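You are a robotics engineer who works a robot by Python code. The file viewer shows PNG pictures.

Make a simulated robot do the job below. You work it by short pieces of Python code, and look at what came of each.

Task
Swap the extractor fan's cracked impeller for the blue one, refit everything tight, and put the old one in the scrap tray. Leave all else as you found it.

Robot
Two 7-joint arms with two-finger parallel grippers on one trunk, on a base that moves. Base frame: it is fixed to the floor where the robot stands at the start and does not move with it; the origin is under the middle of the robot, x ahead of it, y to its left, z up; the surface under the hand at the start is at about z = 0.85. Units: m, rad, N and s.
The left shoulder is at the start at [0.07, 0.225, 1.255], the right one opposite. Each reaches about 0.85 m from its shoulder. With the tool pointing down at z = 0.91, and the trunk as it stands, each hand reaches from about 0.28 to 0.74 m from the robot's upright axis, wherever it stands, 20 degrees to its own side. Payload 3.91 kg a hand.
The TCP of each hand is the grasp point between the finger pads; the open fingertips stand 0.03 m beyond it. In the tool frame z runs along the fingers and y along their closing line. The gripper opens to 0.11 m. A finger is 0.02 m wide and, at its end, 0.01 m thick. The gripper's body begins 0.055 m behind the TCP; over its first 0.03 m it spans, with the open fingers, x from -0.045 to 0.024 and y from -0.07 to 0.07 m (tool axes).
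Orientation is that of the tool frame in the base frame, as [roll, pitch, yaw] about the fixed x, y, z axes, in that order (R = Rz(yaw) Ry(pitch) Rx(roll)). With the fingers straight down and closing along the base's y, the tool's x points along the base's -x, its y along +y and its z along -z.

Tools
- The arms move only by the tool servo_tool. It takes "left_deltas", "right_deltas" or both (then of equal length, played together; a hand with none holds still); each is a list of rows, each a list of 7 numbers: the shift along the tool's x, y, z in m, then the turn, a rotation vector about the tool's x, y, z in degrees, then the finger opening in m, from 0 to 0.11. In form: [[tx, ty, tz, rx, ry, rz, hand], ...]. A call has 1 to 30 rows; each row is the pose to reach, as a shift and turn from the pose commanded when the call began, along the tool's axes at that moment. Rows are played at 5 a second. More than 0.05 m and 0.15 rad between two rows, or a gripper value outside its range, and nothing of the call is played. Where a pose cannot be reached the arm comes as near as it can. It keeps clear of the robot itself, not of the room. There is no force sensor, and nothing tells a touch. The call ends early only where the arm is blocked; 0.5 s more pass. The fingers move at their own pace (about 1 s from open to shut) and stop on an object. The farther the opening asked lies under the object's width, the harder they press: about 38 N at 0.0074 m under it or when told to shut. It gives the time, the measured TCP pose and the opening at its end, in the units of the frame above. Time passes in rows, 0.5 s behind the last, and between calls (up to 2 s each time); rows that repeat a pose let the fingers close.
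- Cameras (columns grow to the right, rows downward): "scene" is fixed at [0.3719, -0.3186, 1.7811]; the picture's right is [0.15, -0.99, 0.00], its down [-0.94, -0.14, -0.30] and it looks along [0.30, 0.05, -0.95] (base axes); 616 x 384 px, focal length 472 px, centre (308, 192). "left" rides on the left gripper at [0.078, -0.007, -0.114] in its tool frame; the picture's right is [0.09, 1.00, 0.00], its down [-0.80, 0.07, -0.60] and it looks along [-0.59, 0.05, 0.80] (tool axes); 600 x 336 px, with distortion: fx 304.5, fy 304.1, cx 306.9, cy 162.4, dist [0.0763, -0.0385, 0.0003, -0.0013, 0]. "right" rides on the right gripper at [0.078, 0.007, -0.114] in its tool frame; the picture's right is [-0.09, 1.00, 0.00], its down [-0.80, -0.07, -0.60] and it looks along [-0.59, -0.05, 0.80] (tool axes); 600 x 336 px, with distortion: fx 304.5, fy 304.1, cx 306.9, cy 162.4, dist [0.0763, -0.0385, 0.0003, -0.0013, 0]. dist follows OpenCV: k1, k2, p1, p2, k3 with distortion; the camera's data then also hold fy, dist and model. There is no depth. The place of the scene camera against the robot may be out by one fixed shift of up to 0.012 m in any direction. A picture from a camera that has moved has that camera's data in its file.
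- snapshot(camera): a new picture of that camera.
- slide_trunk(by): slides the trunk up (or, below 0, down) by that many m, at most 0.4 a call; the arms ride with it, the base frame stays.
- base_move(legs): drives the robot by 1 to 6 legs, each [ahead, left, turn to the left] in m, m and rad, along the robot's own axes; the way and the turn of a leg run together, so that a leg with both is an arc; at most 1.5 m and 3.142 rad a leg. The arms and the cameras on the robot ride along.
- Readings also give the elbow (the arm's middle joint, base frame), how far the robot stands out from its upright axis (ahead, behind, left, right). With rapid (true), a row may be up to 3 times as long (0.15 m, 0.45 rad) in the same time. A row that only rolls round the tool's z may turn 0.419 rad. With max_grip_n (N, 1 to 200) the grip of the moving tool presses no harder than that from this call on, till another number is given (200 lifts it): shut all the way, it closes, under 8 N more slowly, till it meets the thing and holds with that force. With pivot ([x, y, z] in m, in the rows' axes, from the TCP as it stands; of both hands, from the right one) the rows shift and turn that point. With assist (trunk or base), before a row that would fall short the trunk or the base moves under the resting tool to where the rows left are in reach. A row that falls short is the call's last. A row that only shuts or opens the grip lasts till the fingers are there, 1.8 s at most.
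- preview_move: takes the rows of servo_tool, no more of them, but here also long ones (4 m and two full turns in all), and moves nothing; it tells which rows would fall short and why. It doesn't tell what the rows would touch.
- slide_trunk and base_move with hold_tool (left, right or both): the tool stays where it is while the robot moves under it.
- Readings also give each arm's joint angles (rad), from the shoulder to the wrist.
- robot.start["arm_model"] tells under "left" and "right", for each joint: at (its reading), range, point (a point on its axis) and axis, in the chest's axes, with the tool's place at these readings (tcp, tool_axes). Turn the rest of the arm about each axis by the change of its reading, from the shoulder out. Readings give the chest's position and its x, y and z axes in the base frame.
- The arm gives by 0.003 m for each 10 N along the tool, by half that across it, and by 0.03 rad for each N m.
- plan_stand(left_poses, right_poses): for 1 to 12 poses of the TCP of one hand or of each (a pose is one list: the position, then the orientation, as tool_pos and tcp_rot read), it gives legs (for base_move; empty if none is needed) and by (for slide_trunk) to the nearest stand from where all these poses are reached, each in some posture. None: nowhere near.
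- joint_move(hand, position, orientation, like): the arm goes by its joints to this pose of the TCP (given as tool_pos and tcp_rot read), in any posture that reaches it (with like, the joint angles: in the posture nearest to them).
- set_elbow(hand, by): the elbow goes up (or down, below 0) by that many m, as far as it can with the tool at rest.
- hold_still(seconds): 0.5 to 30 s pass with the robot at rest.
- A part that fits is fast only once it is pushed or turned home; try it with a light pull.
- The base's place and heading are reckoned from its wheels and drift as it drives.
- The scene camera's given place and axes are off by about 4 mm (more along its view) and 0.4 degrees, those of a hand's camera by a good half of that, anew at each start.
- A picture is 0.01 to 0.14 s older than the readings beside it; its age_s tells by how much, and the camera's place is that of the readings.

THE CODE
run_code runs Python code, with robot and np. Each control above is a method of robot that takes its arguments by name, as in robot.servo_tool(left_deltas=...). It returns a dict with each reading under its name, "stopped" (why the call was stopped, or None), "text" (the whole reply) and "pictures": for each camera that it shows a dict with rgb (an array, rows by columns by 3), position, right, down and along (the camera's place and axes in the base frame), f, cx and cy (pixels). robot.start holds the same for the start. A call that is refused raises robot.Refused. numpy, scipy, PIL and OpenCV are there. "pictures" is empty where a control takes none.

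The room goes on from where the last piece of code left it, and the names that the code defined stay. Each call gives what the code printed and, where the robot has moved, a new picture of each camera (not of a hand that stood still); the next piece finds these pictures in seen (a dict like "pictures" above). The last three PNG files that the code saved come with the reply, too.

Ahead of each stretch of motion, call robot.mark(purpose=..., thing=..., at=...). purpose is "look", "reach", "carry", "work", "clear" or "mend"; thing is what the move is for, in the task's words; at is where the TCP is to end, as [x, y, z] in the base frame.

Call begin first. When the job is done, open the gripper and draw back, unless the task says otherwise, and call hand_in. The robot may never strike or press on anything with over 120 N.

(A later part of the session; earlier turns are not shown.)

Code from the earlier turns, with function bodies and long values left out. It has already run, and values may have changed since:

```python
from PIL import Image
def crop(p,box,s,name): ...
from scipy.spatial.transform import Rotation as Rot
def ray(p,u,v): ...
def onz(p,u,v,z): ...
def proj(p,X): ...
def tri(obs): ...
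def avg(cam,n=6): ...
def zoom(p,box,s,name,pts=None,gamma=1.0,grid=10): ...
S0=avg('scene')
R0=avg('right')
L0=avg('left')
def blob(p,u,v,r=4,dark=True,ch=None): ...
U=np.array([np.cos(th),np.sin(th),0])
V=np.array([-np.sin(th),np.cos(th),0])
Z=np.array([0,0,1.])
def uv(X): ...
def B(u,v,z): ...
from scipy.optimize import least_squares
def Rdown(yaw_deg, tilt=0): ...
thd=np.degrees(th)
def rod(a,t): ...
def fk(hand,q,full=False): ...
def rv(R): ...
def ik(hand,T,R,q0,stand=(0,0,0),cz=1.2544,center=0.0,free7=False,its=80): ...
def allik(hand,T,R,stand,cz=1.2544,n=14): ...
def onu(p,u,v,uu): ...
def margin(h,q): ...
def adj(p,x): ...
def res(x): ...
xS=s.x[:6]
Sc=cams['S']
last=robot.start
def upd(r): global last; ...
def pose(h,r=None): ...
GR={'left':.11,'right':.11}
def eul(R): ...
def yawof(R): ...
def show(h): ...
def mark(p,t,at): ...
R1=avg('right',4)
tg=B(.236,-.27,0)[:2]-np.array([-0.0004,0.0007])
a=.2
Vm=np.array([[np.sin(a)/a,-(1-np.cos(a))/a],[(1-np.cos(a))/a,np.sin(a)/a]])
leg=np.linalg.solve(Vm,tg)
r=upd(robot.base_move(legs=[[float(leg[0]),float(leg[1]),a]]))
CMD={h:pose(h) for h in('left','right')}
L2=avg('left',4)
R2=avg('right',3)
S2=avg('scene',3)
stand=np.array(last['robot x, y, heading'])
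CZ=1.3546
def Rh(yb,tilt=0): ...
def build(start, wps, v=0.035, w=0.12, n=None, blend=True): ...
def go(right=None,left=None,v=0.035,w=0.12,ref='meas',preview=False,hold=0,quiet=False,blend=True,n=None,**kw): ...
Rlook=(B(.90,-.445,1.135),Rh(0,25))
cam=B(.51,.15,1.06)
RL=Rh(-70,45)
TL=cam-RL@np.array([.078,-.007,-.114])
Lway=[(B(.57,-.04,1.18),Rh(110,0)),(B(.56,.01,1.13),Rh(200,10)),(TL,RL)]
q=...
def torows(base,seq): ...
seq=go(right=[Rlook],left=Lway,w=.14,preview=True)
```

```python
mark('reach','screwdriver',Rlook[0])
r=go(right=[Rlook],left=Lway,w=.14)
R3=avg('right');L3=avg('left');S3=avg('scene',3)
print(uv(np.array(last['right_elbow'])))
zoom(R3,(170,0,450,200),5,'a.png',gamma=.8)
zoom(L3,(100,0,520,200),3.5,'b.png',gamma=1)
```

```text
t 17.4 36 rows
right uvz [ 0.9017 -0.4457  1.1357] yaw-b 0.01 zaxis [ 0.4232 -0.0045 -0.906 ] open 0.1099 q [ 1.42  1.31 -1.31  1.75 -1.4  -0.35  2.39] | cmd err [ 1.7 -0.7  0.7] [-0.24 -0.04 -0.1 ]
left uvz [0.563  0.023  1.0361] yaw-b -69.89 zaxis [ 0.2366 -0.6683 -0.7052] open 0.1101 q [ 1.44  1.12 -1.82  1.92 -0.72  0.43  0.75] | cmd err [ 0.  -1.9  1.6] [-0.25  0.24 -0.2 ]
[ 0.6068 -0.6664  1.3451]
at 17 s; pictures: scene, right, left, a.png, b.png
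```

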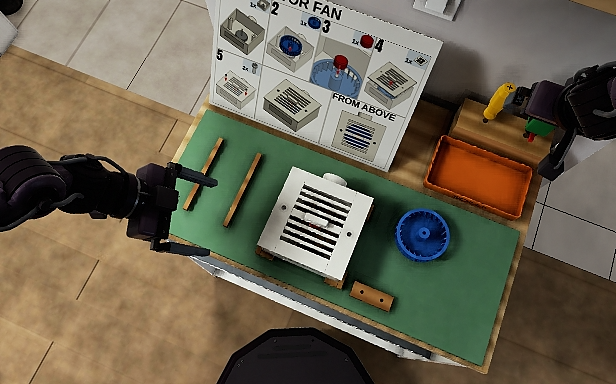

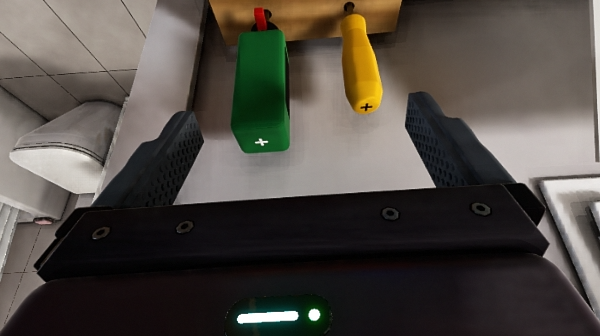

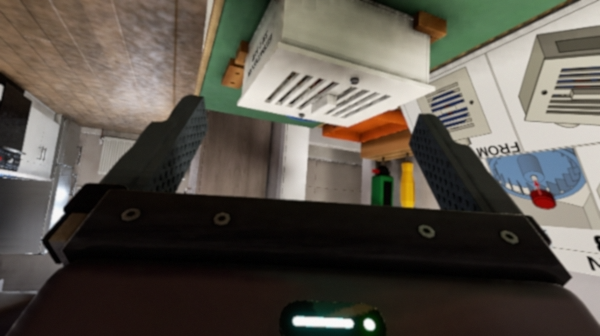

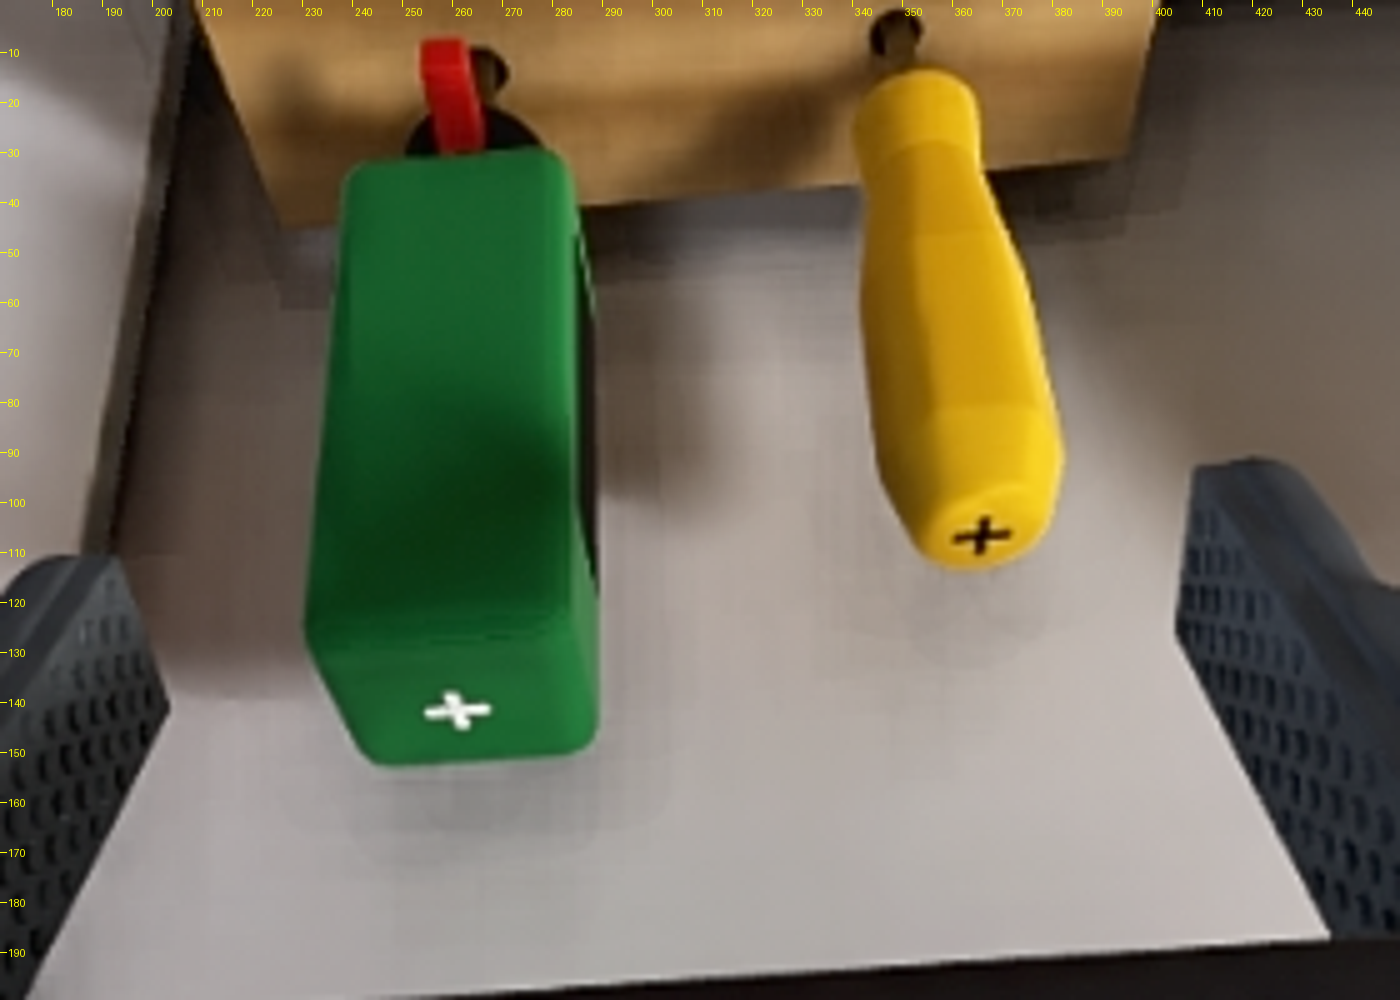

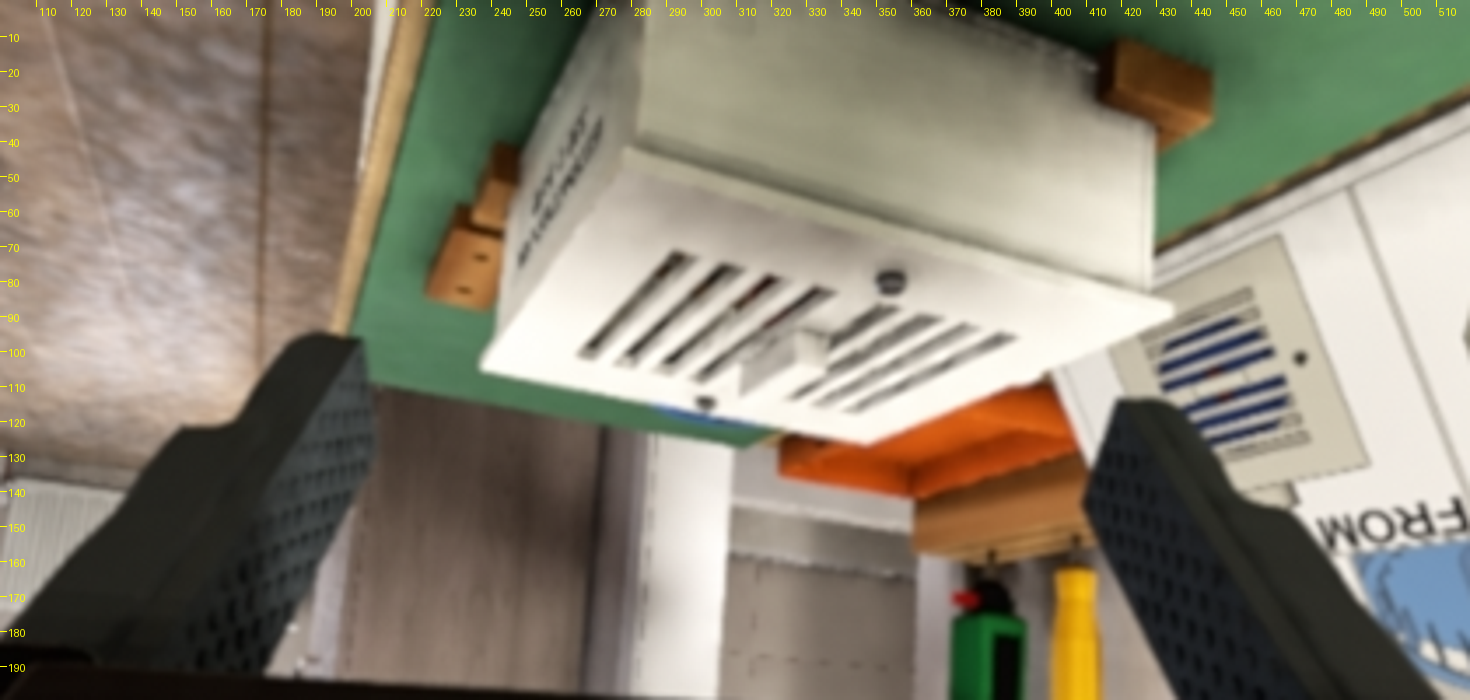

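```python
def camtool(p,h):
    T,R=pose(h);return R.T@(p['position']-T),R.T@p['right'],R.T@p['down'],R.T@p['along']
print(camtool(R3,'right'));print(camtool(L3,'left'))
for h,p in(('right',R3),('left',L3)):
    T,R=pose(h)
    pts=np.array([T+R@np.array([x,y,.03]) for y in(-.055,.055) for x in(.01,-.01)])
    print(proj(p,pts))
    a=zoom(p,(160,80,230,160),8,None,proj(p,pts),.6);b=zoom(p,(390,80,460,160),8,None,proj(p,pts),.6)
    im=Image.new('RGB',(1120,640));im.paste(a,(0,0));im.paste(b,(560,0));im.save(h+'.png')
print('green top',*tri([(R3,261,141.6),(Sc,565.5,97.3)]),uv(tri([(R3,261,141.6),(Sc,565.5,97.3)])[0]))
print('yel top',uv(tri([(R3,365.8,106.6),(Sc,509.5,86.8)])[0]))
X,e=tri([(R3,348.6,6),(L3,406.7,153.5)]);print('yel hole',uv(X),e)
X,e=tri([(R3,266,14),(L3,382.7,157.8)]);print('grn hole',uv(X),e)
X,e=tri([(R3,258,10.5),(L3,371.7,170.3)]);print('tab',uv(X),e)
zoom(L3,(350,130,430,215),10,'a.png')
```

```text
(array([ 0.0791,  0.0075, -0.1144]), array([-0.0878,  0.9961, -0.0027]), array([-0.7998, -0.0721, -0.5959]), array([-0.5938, -0.0502,  0.803 ]))
(array([ 0.0783, -0.0059, -0.1144]), array([ 0.0892,  0.996 , -0.0017]), array([-0.8021,  0.0708, -0.593 ]), array([-0.5905,  0.0542,  0.8053]))
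[[197.9455 111.9954]
 [208.9306 144.1421]
 [412.2906  94.4782]
 [407.7374 128.9535]]
[[196.0987  93.7473]
 [201.0055 128.5528]
 [411.1614 111.5144]
 [400.5438 143.7299]]
green top [ 0.839  -0.7068  1.0716] [0.0052 0.0052] [ 0.9858 -0.4814  1.0716]
yel top [ 0.9996 -0.394   1.0319]
yel hole [ 0.9881 -0.4001  0.9188] [0.0025 0.0025]
grn hole [ 0.987  -0.4853  0.9189] [0.0016 0.0016]
tab [ 0.9564 -0.4859  0.9551] [0.0007 0.0007]
at 17 s; pictures: right.png, left.png, a.png
```

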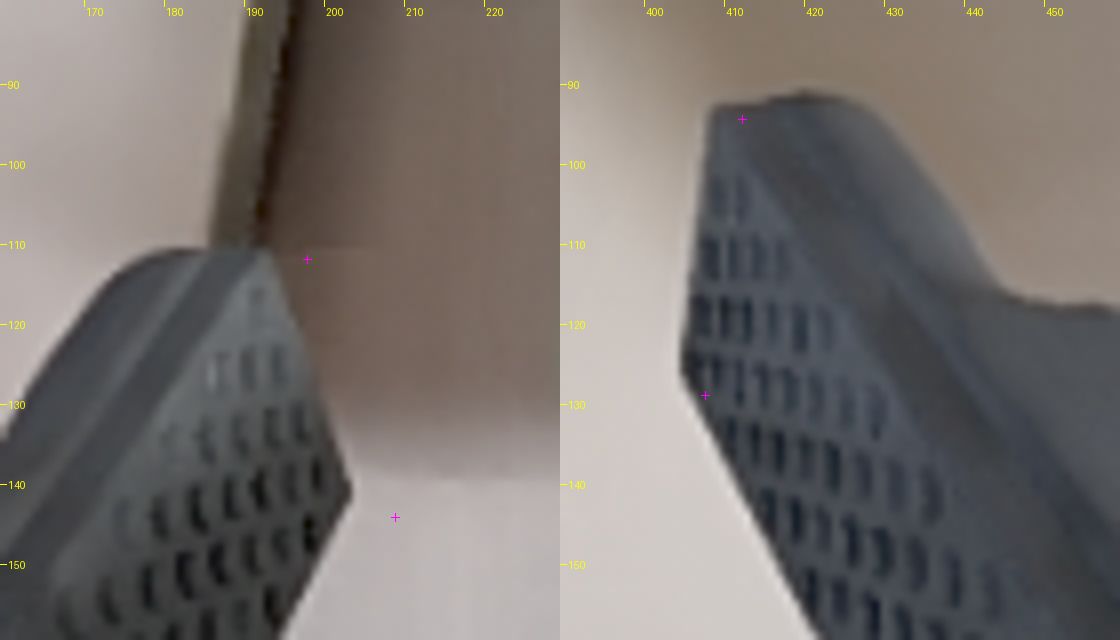

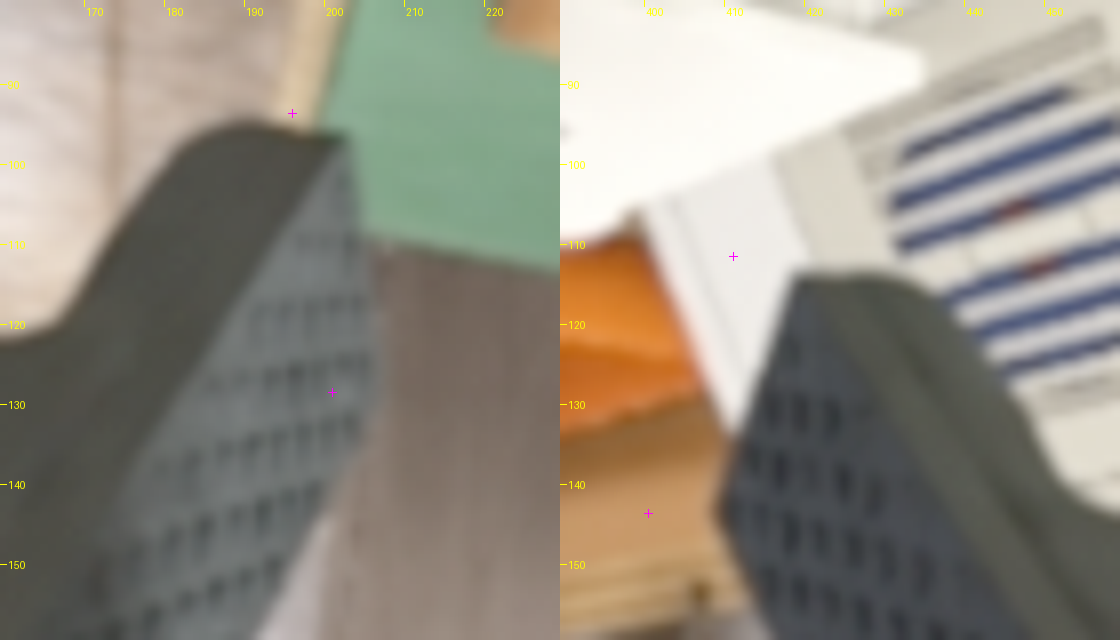

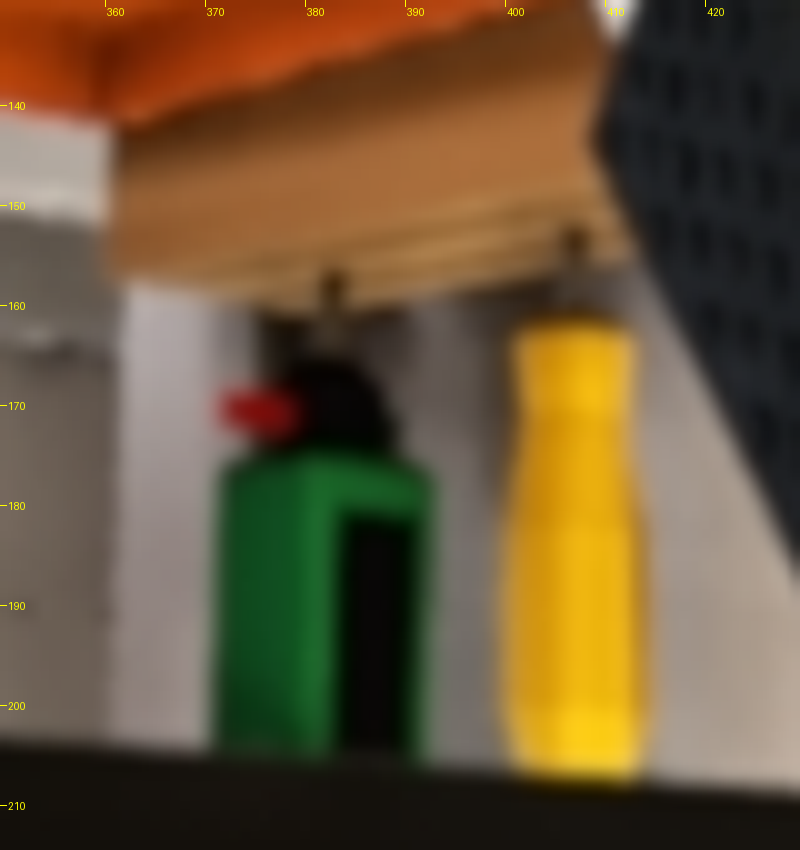

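```python
r=robot.snapshot(camera='right');print(r.keys());print(r['text'])
for nm,p,h in (('R3',R3,'right'),('L3',L3,'left')):
    print(p['position'],p['along'])
for h in('right','left'):
    p=robot.start['pictures'][h];T,R=pose(h,robot.start);print(R.T@(p['position']-T),R.T@p['right'],R.T@p['down'],R.T@p['along'])
zoom(L2,(0,0,500,210),3,'a.png',grid=20)
zoom(L3,(215,30,445,135),6.5,'b.png')
zoom(S3,(380,180,540,380),5,'c.png')
```

```text
dict_keys(['stopped', 'text', 'taken', 'pictures'])
taken
[ 0.6517 -0.6147  1.2058] [ 0.8383 -0.2657 -0.476 ]
[0.5324 0.0204 1.0613] [ 0.1515 -0.9771 -0.1496]
[ 0.0766  0.0063 -0.1138] [-0.0884  0.996   0.0017] [-0.7996 -0.0699 -0.5965] [-0.5941 -0.0541  0.8027]
[ 0.0761 -0.0053 -0.1145] [0.0883 0.996  0.0003] [-0.8     0.071  -0.5958] [-0.5935  0.0524  0.8031]
at 17 s; pictures: a.png, b.png, c.png
```

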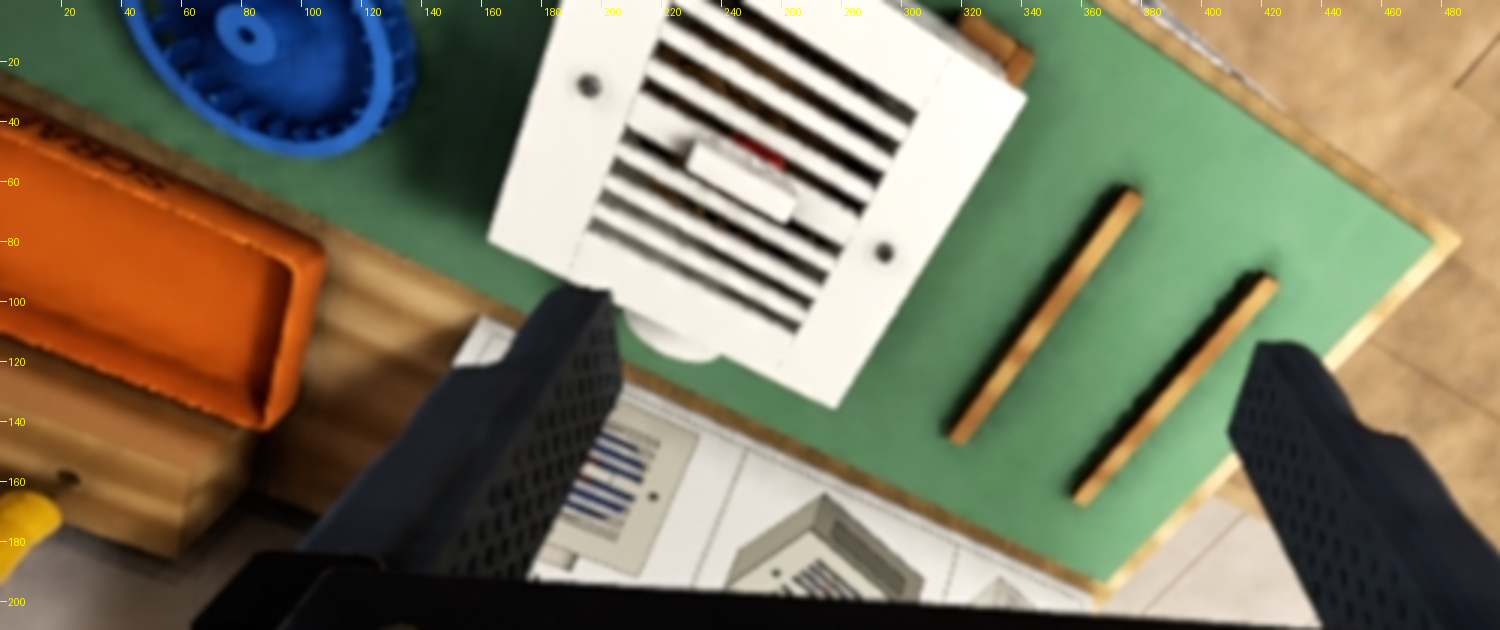

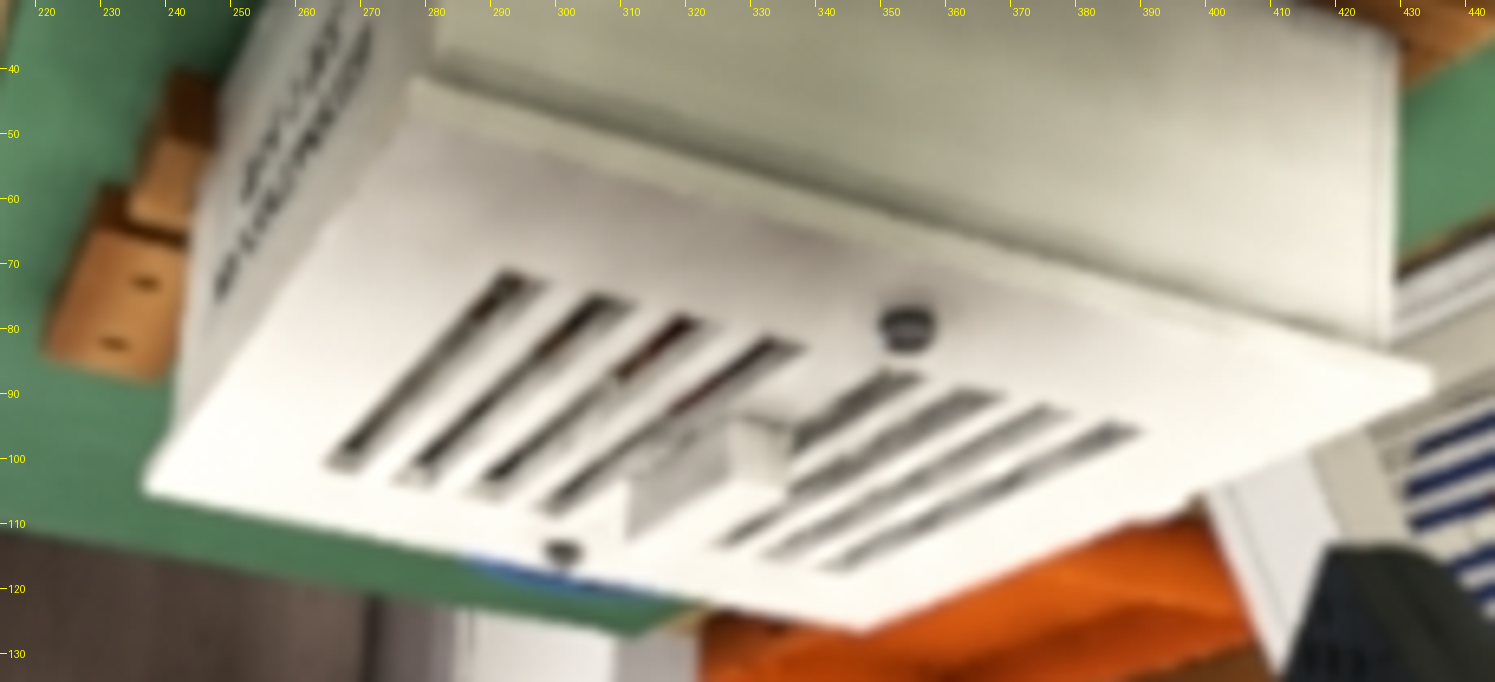

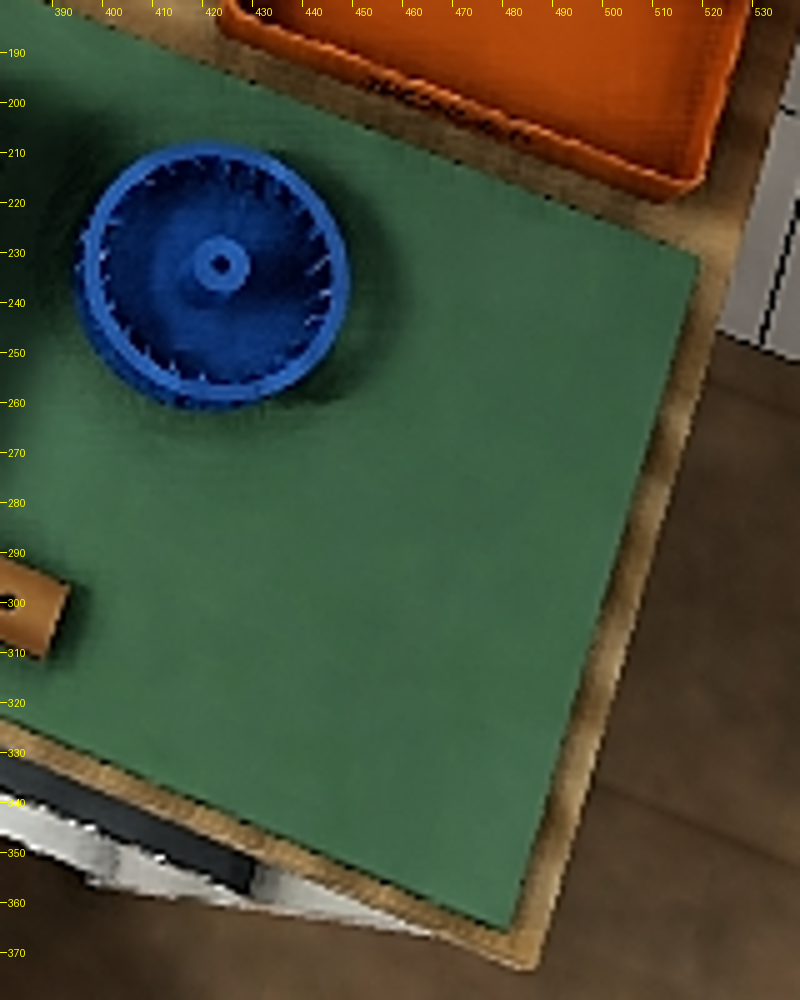

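```python
def _orth(M): u,s,vt=np.linalg.svd(M);return u@vt
MC={'right':_orth(np.array([[-0.0881,0.9961,0],[-0.7998,-0.0707,-0.5961],[-0.5938,-0.0525,0.8029]]).T),'left':_orth(np.array([[0.0881,0.9961,0],[-0.7998,0.0707,-0.5961],[-0.5938,0.0525,0.8029]]).T)}
CC={'right':np.array([.078,.007,-.114]),'left':np.array([.078,-.007,-.114])}
def toolof(p,h):
    R=_orth(np.stack([p['right'],p['down'],p['along']],1))@MC[h].T
    return p['position']-R@CC[h],R
VW={'S':('scene',S0,0),'R0':('right',R0,1),'L0':('left',L0,1),'R1':('right',R1,1),'L2':('left',L2,0),'R2':('right',R2,0),'R3':('right',R3,0),'L3':('left',L3,0)}
OB={ # name: list of (view,u,v,sigma)
'screwL':[('S',283.51,207.14,.4),('L2',*blob(L2,294.3,83.6,5),.5),('L3',354,81,.8)],
'screwR':[('S',348.57,233.72,.4),('R0',394.33,178.64,.6),('L2',*blob(L2,195.7,28,5),.5),('L3',301,114.8,.6)],
'holeL':[('S',361.49,291.55,.3),('R0',355.01,93.15,.3),('L3',237,73,.4)],
'holeR':[('S',381.03,299.93,.3),('R0',324.68,88.61,.3),('L3',232,82.3,.4)],
'hub':[('S',423.73,232.36,.3),('R0',286.54,184.97,.3),('L2',*blob(L2,81.3,11.3,5),.4)],
'cFL':[('S',256.5,244,.6),('R0',543,137.5,.8),('L2',341.5,31.7,.7),('L3',277.5,47.5,1.2)],
'cBL':[('S',292.3,166.3,.6),('L2',277.7,135.7,.7),('L3',435,89,1)],
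'cBR':[('S',373.2,198,.6),('L2',161.7,79.5,.7),('L3',347.5,126.7,1)],
'cFR':[('S',341,280.3,.6),('L3',236.3,105,.8)],
'matFL':[('S',145.6,222.5,.6),('L0',322.5,157.5,.7),('L2',477.3,79.5,.7)],
'matBL':[('S',206.3,109,.7),('L2',367,193.5,.7)],
'matFR':[('S',481.3,365.5,.6),('R0',146.8,21.8,.7)],
'gtop':[('S',565.5,97.3,.4),('R1',263.3,67,.5),('R3',261,141.6,.4)],
'ytop':[('S',509.5,86.8,.4),('R1',307.6,44.3,.5),('R3',365.8,106.6,.4)],
'yhole':[('S',484.7,120,.5),('R3',348.6,6,.6),('L3',406.7,153.5,.6),('L2',21.7,158.7,.7)],
'ghole':[('S',525,135,.6),('R3',266,14,.8),('L3',382.7,158,.6)],
'swLR':[('S',453,20,1.),('R1',387,69,1.),('R3',538,180,2)],
}
FT={'right':[(193,111),(203.5,141),(408,92.7),(404.6,126.3)],'left':[(202.7,96.5),(206.7,131),(418.5,113.5),(408.7,143.3)]}
def camfix(h,p,xh,dr=None,xv=None):
    q=dict(p)
    if h=='scene': return adj(p,xh)
    T,R=toolof(p,h)
    if xv is not None: T=T+xv[:3];R=Rot.from_rotvec(xv[3:]).as_matrix()@R
    if dr is not None: Rz=rod(Z,dr[2]);T=Rz@T+[dr[0],dr[1],0];R=Rz@R
    M=R@Rot.from_rotvec(xh[3:]).as_matrix()@MC[h]
    q['position']=T+R@(CC[h]+xh[:3]);q['right'],q['down'],q['along']=M.T;q['T']=T;q['R']=R
    return q
CAL={'scene':xS.copy(),'right':np.zeros(6),'left':np.zeros(6)};PT={}
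def ba(sv=(.0004,.001),verbose=True):
    vs=[k for k in VW if k!='S'];ns=list(OB)
    def un(x):
        c={'scene':x[:6],'right':x[6:12],'left':x[12:18]};dr=x[18:21];ft=x[21:23];xv=x[23:23+6*len(vs)].reshape(-1,6);X=x[23+6*len(vs):].reshape(-1,3)
        C={k:camfix(h,p,c[h],dr if pre else None,xv[vs.index(k)] if k!='S' else None) for k,(h,p,pre) in VW.items()}
        return c,dr,ft,xv,X,C
    def f(x,det=False):
        c,dr,ft,xv,X,C=un(x);r=[];D=[]
        for i,n in enumerate(ns):
            for k,u,v,s in OB[n]:
                e=proj(C[k],X[i])-[u,v];r.append(e/s);D.append((n,k,e))
        for h,k in(('right','R3'),('left','L3')):
            P=np.array([C[k]['T']+C[k]['R']@np.array([a,y,.03+ft[1]]) for y in(-.055,.055) for a in(.01+ft[0],-.01-ft[0])])
            e=proj(C[k],P)-np.array(FT[h]);r.append(e.ravel()/.7);D.append(('ft',k,e.ravel()))
        if det: return D
        return np.r_[np.concatenate(r),c['scene']/np.repeat([.009,.007],3),c['right']/np.repeat([.0025,.004],3),c['left']/np.repeat([.0025,.004],3),dr/[.008,.008,.015],ft/.0007,(xv/np.repeat(sv,3)).ravel()]
    C0={k:camfix(h,p,CAL[h]) for k,(h,p,pre) in VW.items()}
    X0=[PT[n] if n in PT else tri([(C0[k],u,v) for k,u,v,s in OB[n]])[0] for n in ns]
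    x0=np.r_[CAL['scene'],CAL['right'],CAL['left'],np.zeros(5+6*len(vs)),np.ravel(X0)]
    s=least_squares(f,x0,x_scale=.001,loss='soft_l1',f_scale=2,max_nfev=25)
    c,dr,ft,xv,X,C=un(s.x);CAL.update(c);PT.update(dict(zip(ns,X)))
    cov=np.linalg.inv(s.jac.T@s.jac);sd=np.sqrt(np.diag(cov))
    print('cost',s.cost,'n',len(s.fun)-len(s.x),'drift',dr,'ft',ft)
    for i,h in enumerate(c):print(h,c[h]*1000,'+-',np.round(sd[6*i:6*i+6]*1000,1))
    if verbose:
        for i,n in enumerate(ns):print(n,uv(X[i]),np.round(sd[23+6*len(vs)+3*i:][:3]*1000,1))
    print([(n,k,np.round(e,1)) for n,k,e in f(s.x,True) if np.abs(e).max()>1.0])
    return C,dict(zip(vs,xv))
C,xv=ba()
for k in xv:print(k,np.round(xv[k]*1000,2))
```

```text
cost 17.28184545235905 n 67 drift [ 0.0041 -0.002  -0.0064] ft [-0.0005 -0.0002]
scene [ 0.5893 -4.3146  5.7947 -7.2868 -9.5512 -7.1568] +- [3.9 3.6 2.1 3.7 4.5 2.2]
right [-0.1138  2.5348 -0.1646 -4.3599 -2.4667  0.6261] +- [0.5 0.7 0.7 3.1 2.4 2.7]
left [ 1.0241 -2.0041  1.4513  0.1796 -2.711   1.7476] +- [0.5 0.4 0.7 1.6 2.3 2.1]
screwL [ 0.6543 -0.0927  0.9363] [0.6 0.7 1.1]
screwR [ 0.6534 -0.2239  0.9358] [0.6 0.7 1.1]
holeL [ 0.5733 -0.2871  0.8713] [0.6 0.8 1.1]
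holeR [ 0.5728 -0.3267  0.8713] [0.6 0.9 1.2]
hub [ 0.7227 -0.358   0.8921] [0.9 0.9 1.6]
cFL [ 0.5711 -0.0747  0.9339] [0.7 0.8 1.1]
cBL [ 0.738  -0.0752  0.9326] [0.9 0.9 1.3]
cBR [ 0.7367 -0.2425  0.9341] [1.  1.  1.8]
cFR [ 0.5692 -0.2416  0.9338] [0.9 1.3 1.4]
matFL [0.5377 0.1659 0.8533] [1.4 1.7 3.2]
matBL [0.8201 0.1675 0.8485] [5.6 3.9 8.6]
matFR [ 0.5344 -0.5436  0.8478] [1.3 3.8 8.5]
gtop [ 0.9826 -0.4822  1.0755] [2.  1.2 1.6]
ytop [ 0.9892 -0.3953  1.0444] [1.7 0.7 1.5]
yhole [ 0.985  -0.3973  0.9205] [1.4 0.9 1.8]
ghole [ 0.9835 -0.4813  0.9219] [1.6 1.4 2.4]
swLR [ 1.0371 -0.2552  1.1003] [2.6 1.3 1.9]
[('swLR', 'S', array([-1.1,  0.3])), ('swLR', 'R1', array([-0.1,  1.2])), ('swLR', 'R3', array([-1.2, -0.5])), ('ft', 'L3', array([-0. , -0.1,  0.4, -1.6,  0.3,  0.2, -0.5,  1. ]))]
R0 [-0.13 -0.08  0.1  -0.06  0.11 -0.16]
L0 [ 0.04  0.05  0.04  0.08 -0.11  0.04]
R1 [ 0.1   0.03  0.16 -0.12 -0.53  0.21]
L2 [ 0.13 -0.2   0.04 -0.52 -0.33  0.  ]
R2 [-0. -0.  0. -0.  0. -0.]
R3 [-0.17  0.14 -0.28  0.17  0.27  0.01]
L3 [ 0.03  0.06 -0.08  0.11  0.02  0.37]
at 17 s; pictures: none, as the robot has not moved
```

```python
def cal(p,h): return camfix(h,p,CAL[h])
Sc=cal(S0,'scene');c3=C['R3']
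def boxpts(c,w,d,z0,z1,yaw=0):
    Rz=rod(Z,np.radians(yaw));return np.array([c*[1,1,0]+Rz@(a*d/2*U+b*w/2*V)+z*Z for z in(z0,z1) for a in(-1,1) for b in(-1,1)])
g=PT['gtop']
for n,u,v in [('FR',231,128),('FL',283,123.5),('BR',243,152.5),('BL',289,149.5)]: print(n,uv(onz(c3,u,v,g[2]-.001)))
for n,u,v in [('botR',238,33),('botL',283,29.5)]: print(n,uv(onu(c3,u,v,.965)))
zoom(c3,(200,0,320,170),7,'a.png',proj(c3,boxpts(g,.036,.036,.965,g[2])),.7)
c2=C['L2'];print([ (z,proj(Sc,c2['T']*[1,1,0]+z*Z)) for z in (1.3,1.35,1.4,1.46)])
zoom(S2,(150,80,350,290),5,'b.png',[proj(Sc,c2['T']*[1,1,0]+z*Z) for z in (1.2,1.25,1.3,1.35,1.4,1.46)],.5)
q=np.array(last['right_joint angles'])
for T in (B(.95,-.475,1.13),B(.9826,-.482,1.12),B(.9826,-.482,1.035)):
    q,e=ik('right',T,Rh(0),q,stand,CZ);t,R_,p,a=fk('right',q,True);w=lambda x:uv(rod(Z,stand[2])@x+[stand[0],stand[1],CZ]);print(np.round(q,2),round(e,4),'elbow',w(p[3]),'wrist',w(p[4]))
go(right=[(B(.9826,-.482,1.125),Rh(0),.07),(B(.9826,-.482,1.035),),(B(.9826,-.482,1.125),)],preview=True);
```

```text
FR [ 0.963  -0.5001  1.0745]
FL [ 0.9624 -0.4616  1.0745]
BR [ 0.999  -0.5009  1.0745]
BL [ 0.9997 -0.4621  1.0745]
botR [ 0.965  -0.5019  0.9704]
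botL [ 0.965  -0.4614  0.971 ]
[(1.3, array([260.8092, 183.763 ])), (1.35, array([256.4426, 167.2584])), (1.4, array([251.0869, 147.0153])), (1.46, array([242.8067, 115.7186]))]
[ 1.9   0.84 -2.15  0.92 -1.45  0.37  2.05] 0.0 elbow [ 0.6682 -0.5535  1.4155] wrist [ 0.9334 -0.4504  1.3899]
[ 1.78  0.65 -2.24  0.55 -1.43  0.54  1.89] 0.0 elbow [ 0.6867 -0.4976  1.397 ] wrist [ 0.9665 -0.4447  1.3742]
[ 1.61  0.65 -2.19  0.53 -1.27  0.53  1.96] 0.0 elbow [ 0.69   -0.4953  1.3536] wrist [ 0.9642 -0.4468  1.2898]
11 rows; every row is in reach
at 17 s; pictures: scene, a.png, b.png
```

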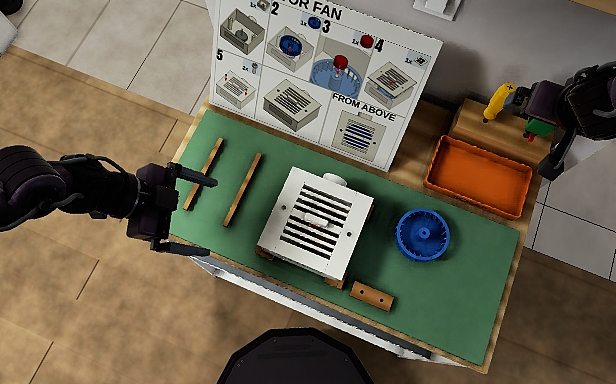

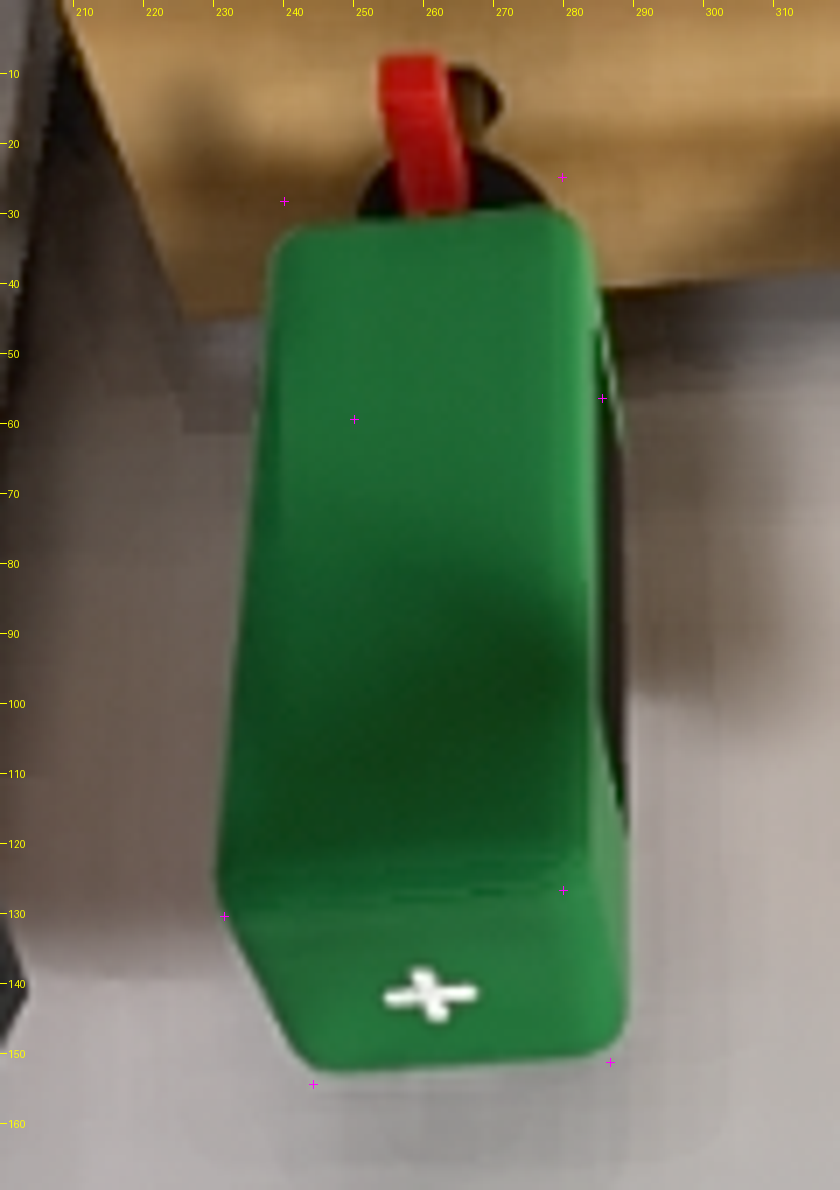

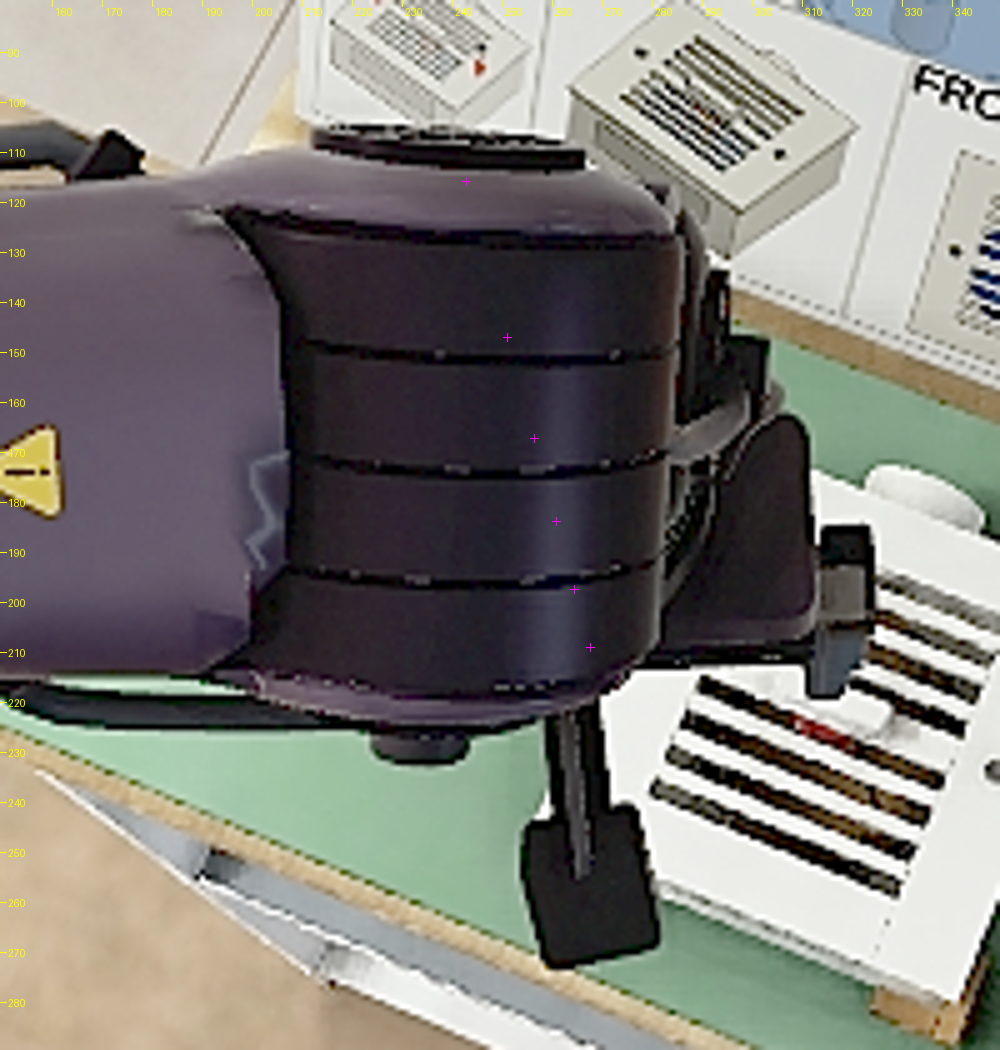

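```python
def rpose(h,r=None):
    r=r or last
    return np.array(r[h+'_tool_pos'],float),Rot.from_euler('xyz',r[h+'_tcp_rot']).as_matrix()
def pose(h,r=None):
    return toolof(robot.snapshot(camera=h)['pictures'][h],h)
def show(h):
    T,R=pose(h);T2,R2_=rpose(h)
    print(h,'uvz',uv(T),'yaw-b %.2f'%(yawof(R)-thd),'z',uv(R[:,2]),'open',last[h+'_opening'],'q',np.round(last[h+'_joint angles'],3),'\n   cmd err',np.round(uv(T-CMD[h][0])*1000,1),np.round(np.degrees(uv(rv(R@CMD[h][1].T))),2),'read-cam',np.round(uv(T2-T)*1000,1),np.round(np.degrees(uv(rv(R2_@R.T))),2))
show('right');show('left')
G=B(.982,-.4815,1.035)
mark('reach','screwdriver',G)
r=go(right=[(G+.085*Z,Rh(0),.068)])
R4=avg('right');c4=cal(R4,'right');print(uv(np.array(last['right_elbow'])))
zoom(c4,(200,0,420,200),5,'a.png',proj(c4,boxpts(G,.04,.04,.97,1.0755)),.7)
```

```text
right uvz [ 0.9006 -0.4449  1.1355] yaw-b 0.03 z [ 0.4232 -0.0019 -0.906 ] open 0.1099 q [ 1.422  1.311 -1.312  1.749 -1.396 -0.351  2.389] 
   cmd err [0.6 0.1 0.5] [-0.11 -0.04 -0.02] read-cam [ 1.1 -0.9  0.2] [-0.13  0.   -0.08]
left uvz [0.5641 0.024  1.0356] yaw-b -69.81 z [ 0.2368 -0.6652 -0.7081] open 0.1101 q [ 1.436  1.119 -1.824  1.915 -0.723  0.428  0.752] 
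   cmd err [ 1.1 -0.8  1.1] [-0.02  0.31 -0.1 ] read-cam [-1.1 -1.1  0.5] [-0.22 -0.07 -0.1 ]
t 19.8 6 rows
right uvz [ 0.9823 -0.483   1.1175] yaw-b 0.30 z [-0.0034  0.0002 -1.    ] open 0.0676 q [ 1.782  0.703 -2.108  0.593 -1.477  0.421  1.873] 
   cmd err [ 0.3 -1.5 -2.5] [0.01 0.2  0.3 ] read-cam [-0.4  1.1  0.9] [-0.1  -0.02 -0.06]
[ 0.6861 -0.5123  1.3968]
at 20 s; pictures: scene, right, a.png
```

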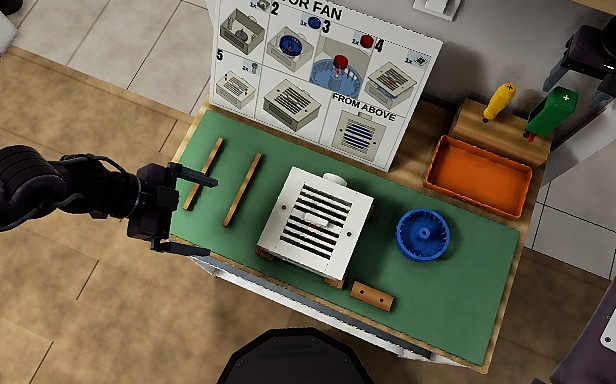

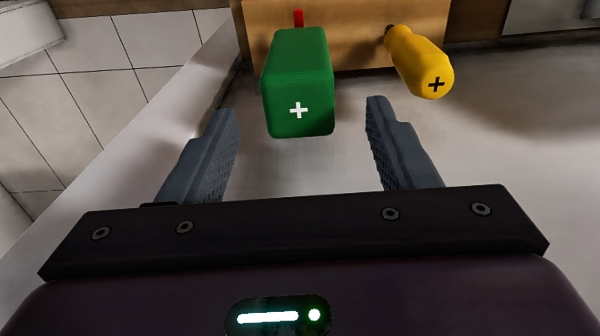

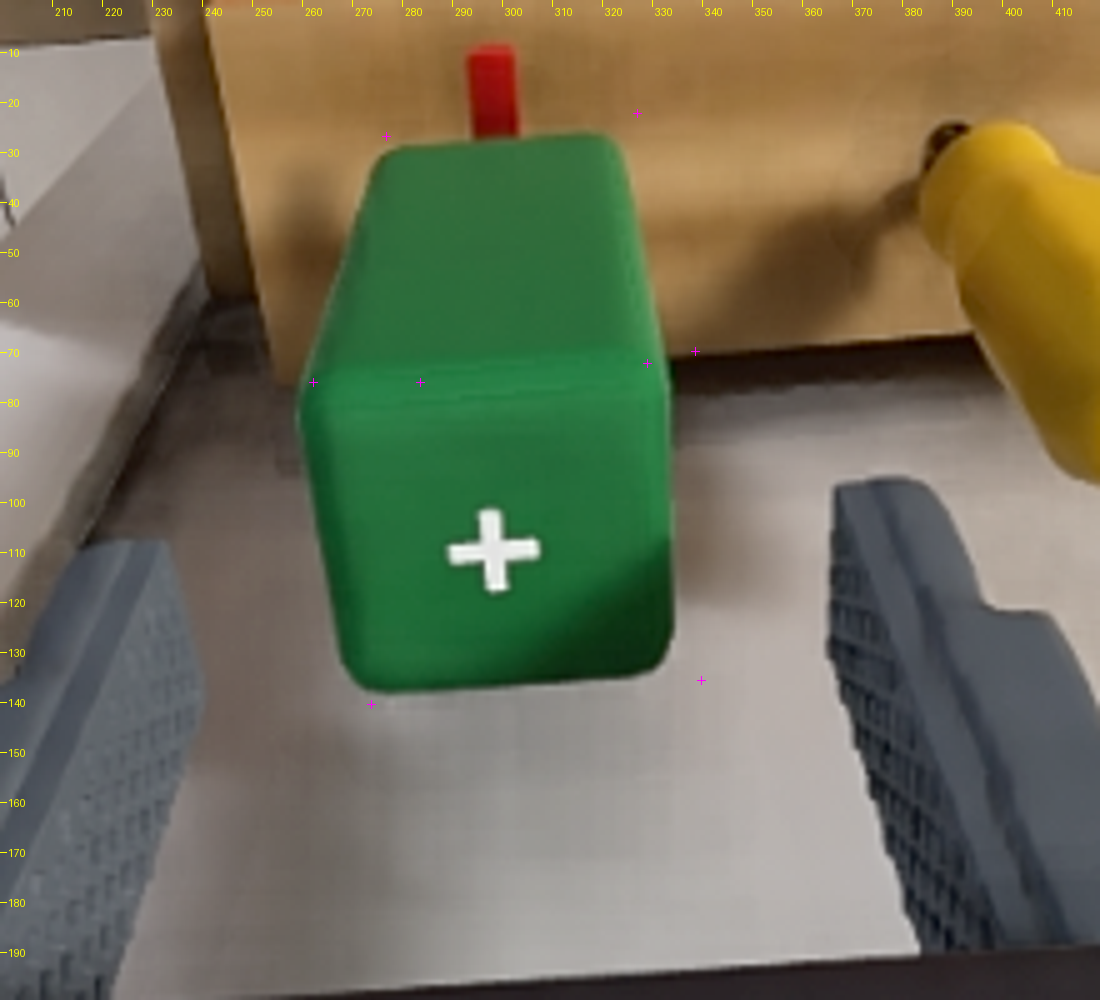

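```python
def cen(p,box,fn):
    a=p['rgb'][box[1]:box[3],box[0]:box[2]].astype(float);w=fn(a);yy,xx=np.mgrid[box[1]:box[3],box[0]:box[2]]
    return (w*xx).sum()/w.sum(),(w*yy).sum()/w.sum()
a=cen(R4,(285,98,312,122),lambda a:np.clip(a[...,0]-90,0,100));b=cen(R4,(426,74,447,95),lambda a:np.clip(130-a[...,0],0,70))
a3=cen(R3,(251,135,271,148),lambda a:np.clip(a[...,0]-90,0,100));b3=cen(R3,(358,101,374,112),lambda a:np.clip(130-a[...,0],0,70))
print(a,b,a3,b3)
VW['R4']=('right',R4,0)
OB['gtop']=OB['gtop'][:2]+[('R3',*a3,.3),('R4',*a,.3)];OB['ytop']=OB['ytop'][:2]+[('R3',*b3,.3),('R4',*b,.3)]
C,xv=ba(sv=(.0006,.0015))
for k in xv:print(k,np.round(xv[k]*1000,2))
c4=cal(R4,'right');print(uv(onz(c4,*a,PT['gtop'][2])))
print(uv(onz(c4,275,137.8,1.074)),uv(onz(c4,326,134.6,1.074)),uv(onz(c4,282,28.6,.971)),uv(onz(c4,316,26.3,.971)))
```

```text
(np.float64(298.2636562272396), np.float64(109.60369628550619)) (np.float64(436.0109981669722), np.float64(83.97600399933344)) (np.float64(261.23489384866633), np.float64(141.67120304844855)) (np.float64(366.097244732577), np.float64(106.76607239330092))
cost 20.00729638494049 n 71 drift [ 0.0037 -0.0019 -0.0065] ft [-0.0005 -0.0003]
scene [ 1.6963 -4.1322  6.6294 -7.7955 -7.8659 -8.2458] +- [3.8 3.6 2.1 3.7 4.4 2.2]
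right [-0.2213  2.9418 -0.2965 -2.7547 -1.7785  2.3315] +- [0.5 0.6 0.7 2.9 2.5 2.6]
left [ 0.8384 -1.8915  1.3876  0.3724 -1.4865  2.7082] +- [0.5 0.4 0.8 1.8 2.4 2.2]
screwL [ 0.6544 -0.0931  0.9358] [0.7 0.8 1.2]
screwR [ 0.6534 -0.2244  0.9352] [0.7 0.8 1.2]
holeL [ 0.573  -0.2876  0.8705] [0.7 0.9 1.3]
holeR [ 0.5726 -0.3274  0.8704] [0.7 0.9 1.4]
hub [ 0.7227 -0.3589  0.8914] [0.9 1.  1.7]
cFL [ 0.5711 -0.0751  0.9333] [0.8 0.9 1.2]
cBL [ 0.7382 -0.0757  0.9321] [1.  1.  1.4]
cBR [ 0.7369 -0.2432  0.9335] [1.1 1.1 1.9]
cFR [ 0.5691 -0.2421  0.9331] [0.9 1.4 1.5]
matFL [0.5379 0.166  0.8521] [1.5 1.9 3.4]
matBL [0.8205 0.1671 0.8476] [5.6 3.9 8.6]
matFR [ 0.5338 -0.545   0.8466] [1.3 3.8 8.5]
gtop [ 0.9836 -0.4834  1.0744] [1.  0.8 1.2]
ytop [ 0.9888 -0.3962  1.0443] [1.  0.7 1.2]
yhole [ 0.9851 -0.3984  0.9197] [1.4 1.  1.9]
ghole [ 0.9836 -0.4826  0.9208] [1.7 1.4 2.5]
swLR [ 1.0375 -0.2561  1.0998] [2.5 1.3 1.9]
[('swLR', 'S', array([-1.1,  0.2])), ('swLR', 'R3', array([-1.1, -0.3])), ('ft', 'L3', array([-0.1,  0. ,  0.3, -1.5,  0.4,  0.1, -0.5,  1. ]))]
R0 [-0.28 -0.2   0.22 -0.11  0.23 -0.3 ]
L0 [ 0.1   0.11  0.09  0.2  -0.26  0.11]
R1 [ 0.19  0.07  0.22 -0.07 -0.85  0.43]
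L2 [ 0.21 -0.39 -0.   -0.86 -0.44 -0.04]
R2 [-0.  0.  0. -0. -0. -0.]
R3 [-0.7  -0.56 -0.58 -0.06  0.53 -0.44]
L3 [-0.05  0.09 -0.18  0.18  0.18  0.42]
R4 [ 0.45  1.12  0.16  0.38 -0.21 -0.11]
[ 0.9834 -0.4847  1.0744]
[ 1.0012 -0.5007  1.074 ] [ 1.0016 -0.4697  1.074 ] [ 0.9634 -0.4976  0.971 ] [ 0.964  -0.4705  0.971 ]
at 20 s; pictures: none, as the robot has not moved
```

```python
def grip(h,g,n=2,**kw):
    r=upd(robot.servo_tool(**{h+'_deltas':[[0,0,0,0,0,0,g]]*n},**kw));GR[h]=g
    if r['stopped']: print('STOPPED',r['stopped'])
    print('t',r['time_s'],'opening',r[h+'_opening']);return r
G=B(.9828,-.4836,1.033)
mark('reach','screwdriver',G)
r=go(right=[(G,Rh(0),.06)],ref='cmd',v=.025)
R5=avg('right',3)
r=grip('right',0.0);show('right')
R6=avg('right',3);L6=avg('left',3)
a=zoom(R5,(200,0,420,200),3.5,None,gamma=.7);b=zoom(R6,(200,0,420,200),3.5,None,gamma=.7)
def side(ims,name):
    im=Image.new('RGB',(sum(i.width for i in ims),max(i.height for i in ims)));x=0
    for i in ims: im.paste(i,(x,0));x+=i.width
    im.save(name)
side([a,b],'a.png')
```

```text
t 22.7 6 rows
right uvz [ 0.9818 -0.4849  1.0329] yaw-b 0.20 z [-0.002  0.006 -1.   ] open 0.06 q [ 1.616  0.702 -2.124  0.592 -1.281  0.456  1.953] 
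   cmd err [-1.  -1.3 -0.1] [0.34 0.11 0.2 ] read-cam [ 1.  -0.5 -2.3] [ 0.15 -0.17 -0.08]
t 24.1 opening 0.0418
right uvz [ 0.9839 -0.4836  1.0312] yaw-b 0.19 z [-0.0058  0.0042 -1.    ] open 0.0418 q [ 1.613  0.693 -2.129  0.578 -1.286  0.461  1.95 ] 
   cmd err [ 1.1  0.  -1.8] [0.24 0.33 0.19] read-cam [-1.1 -1.3 -0.4] [ 0.02 -0.22 -0.07]
at 24 s; pictures: scene, right, a.png
```

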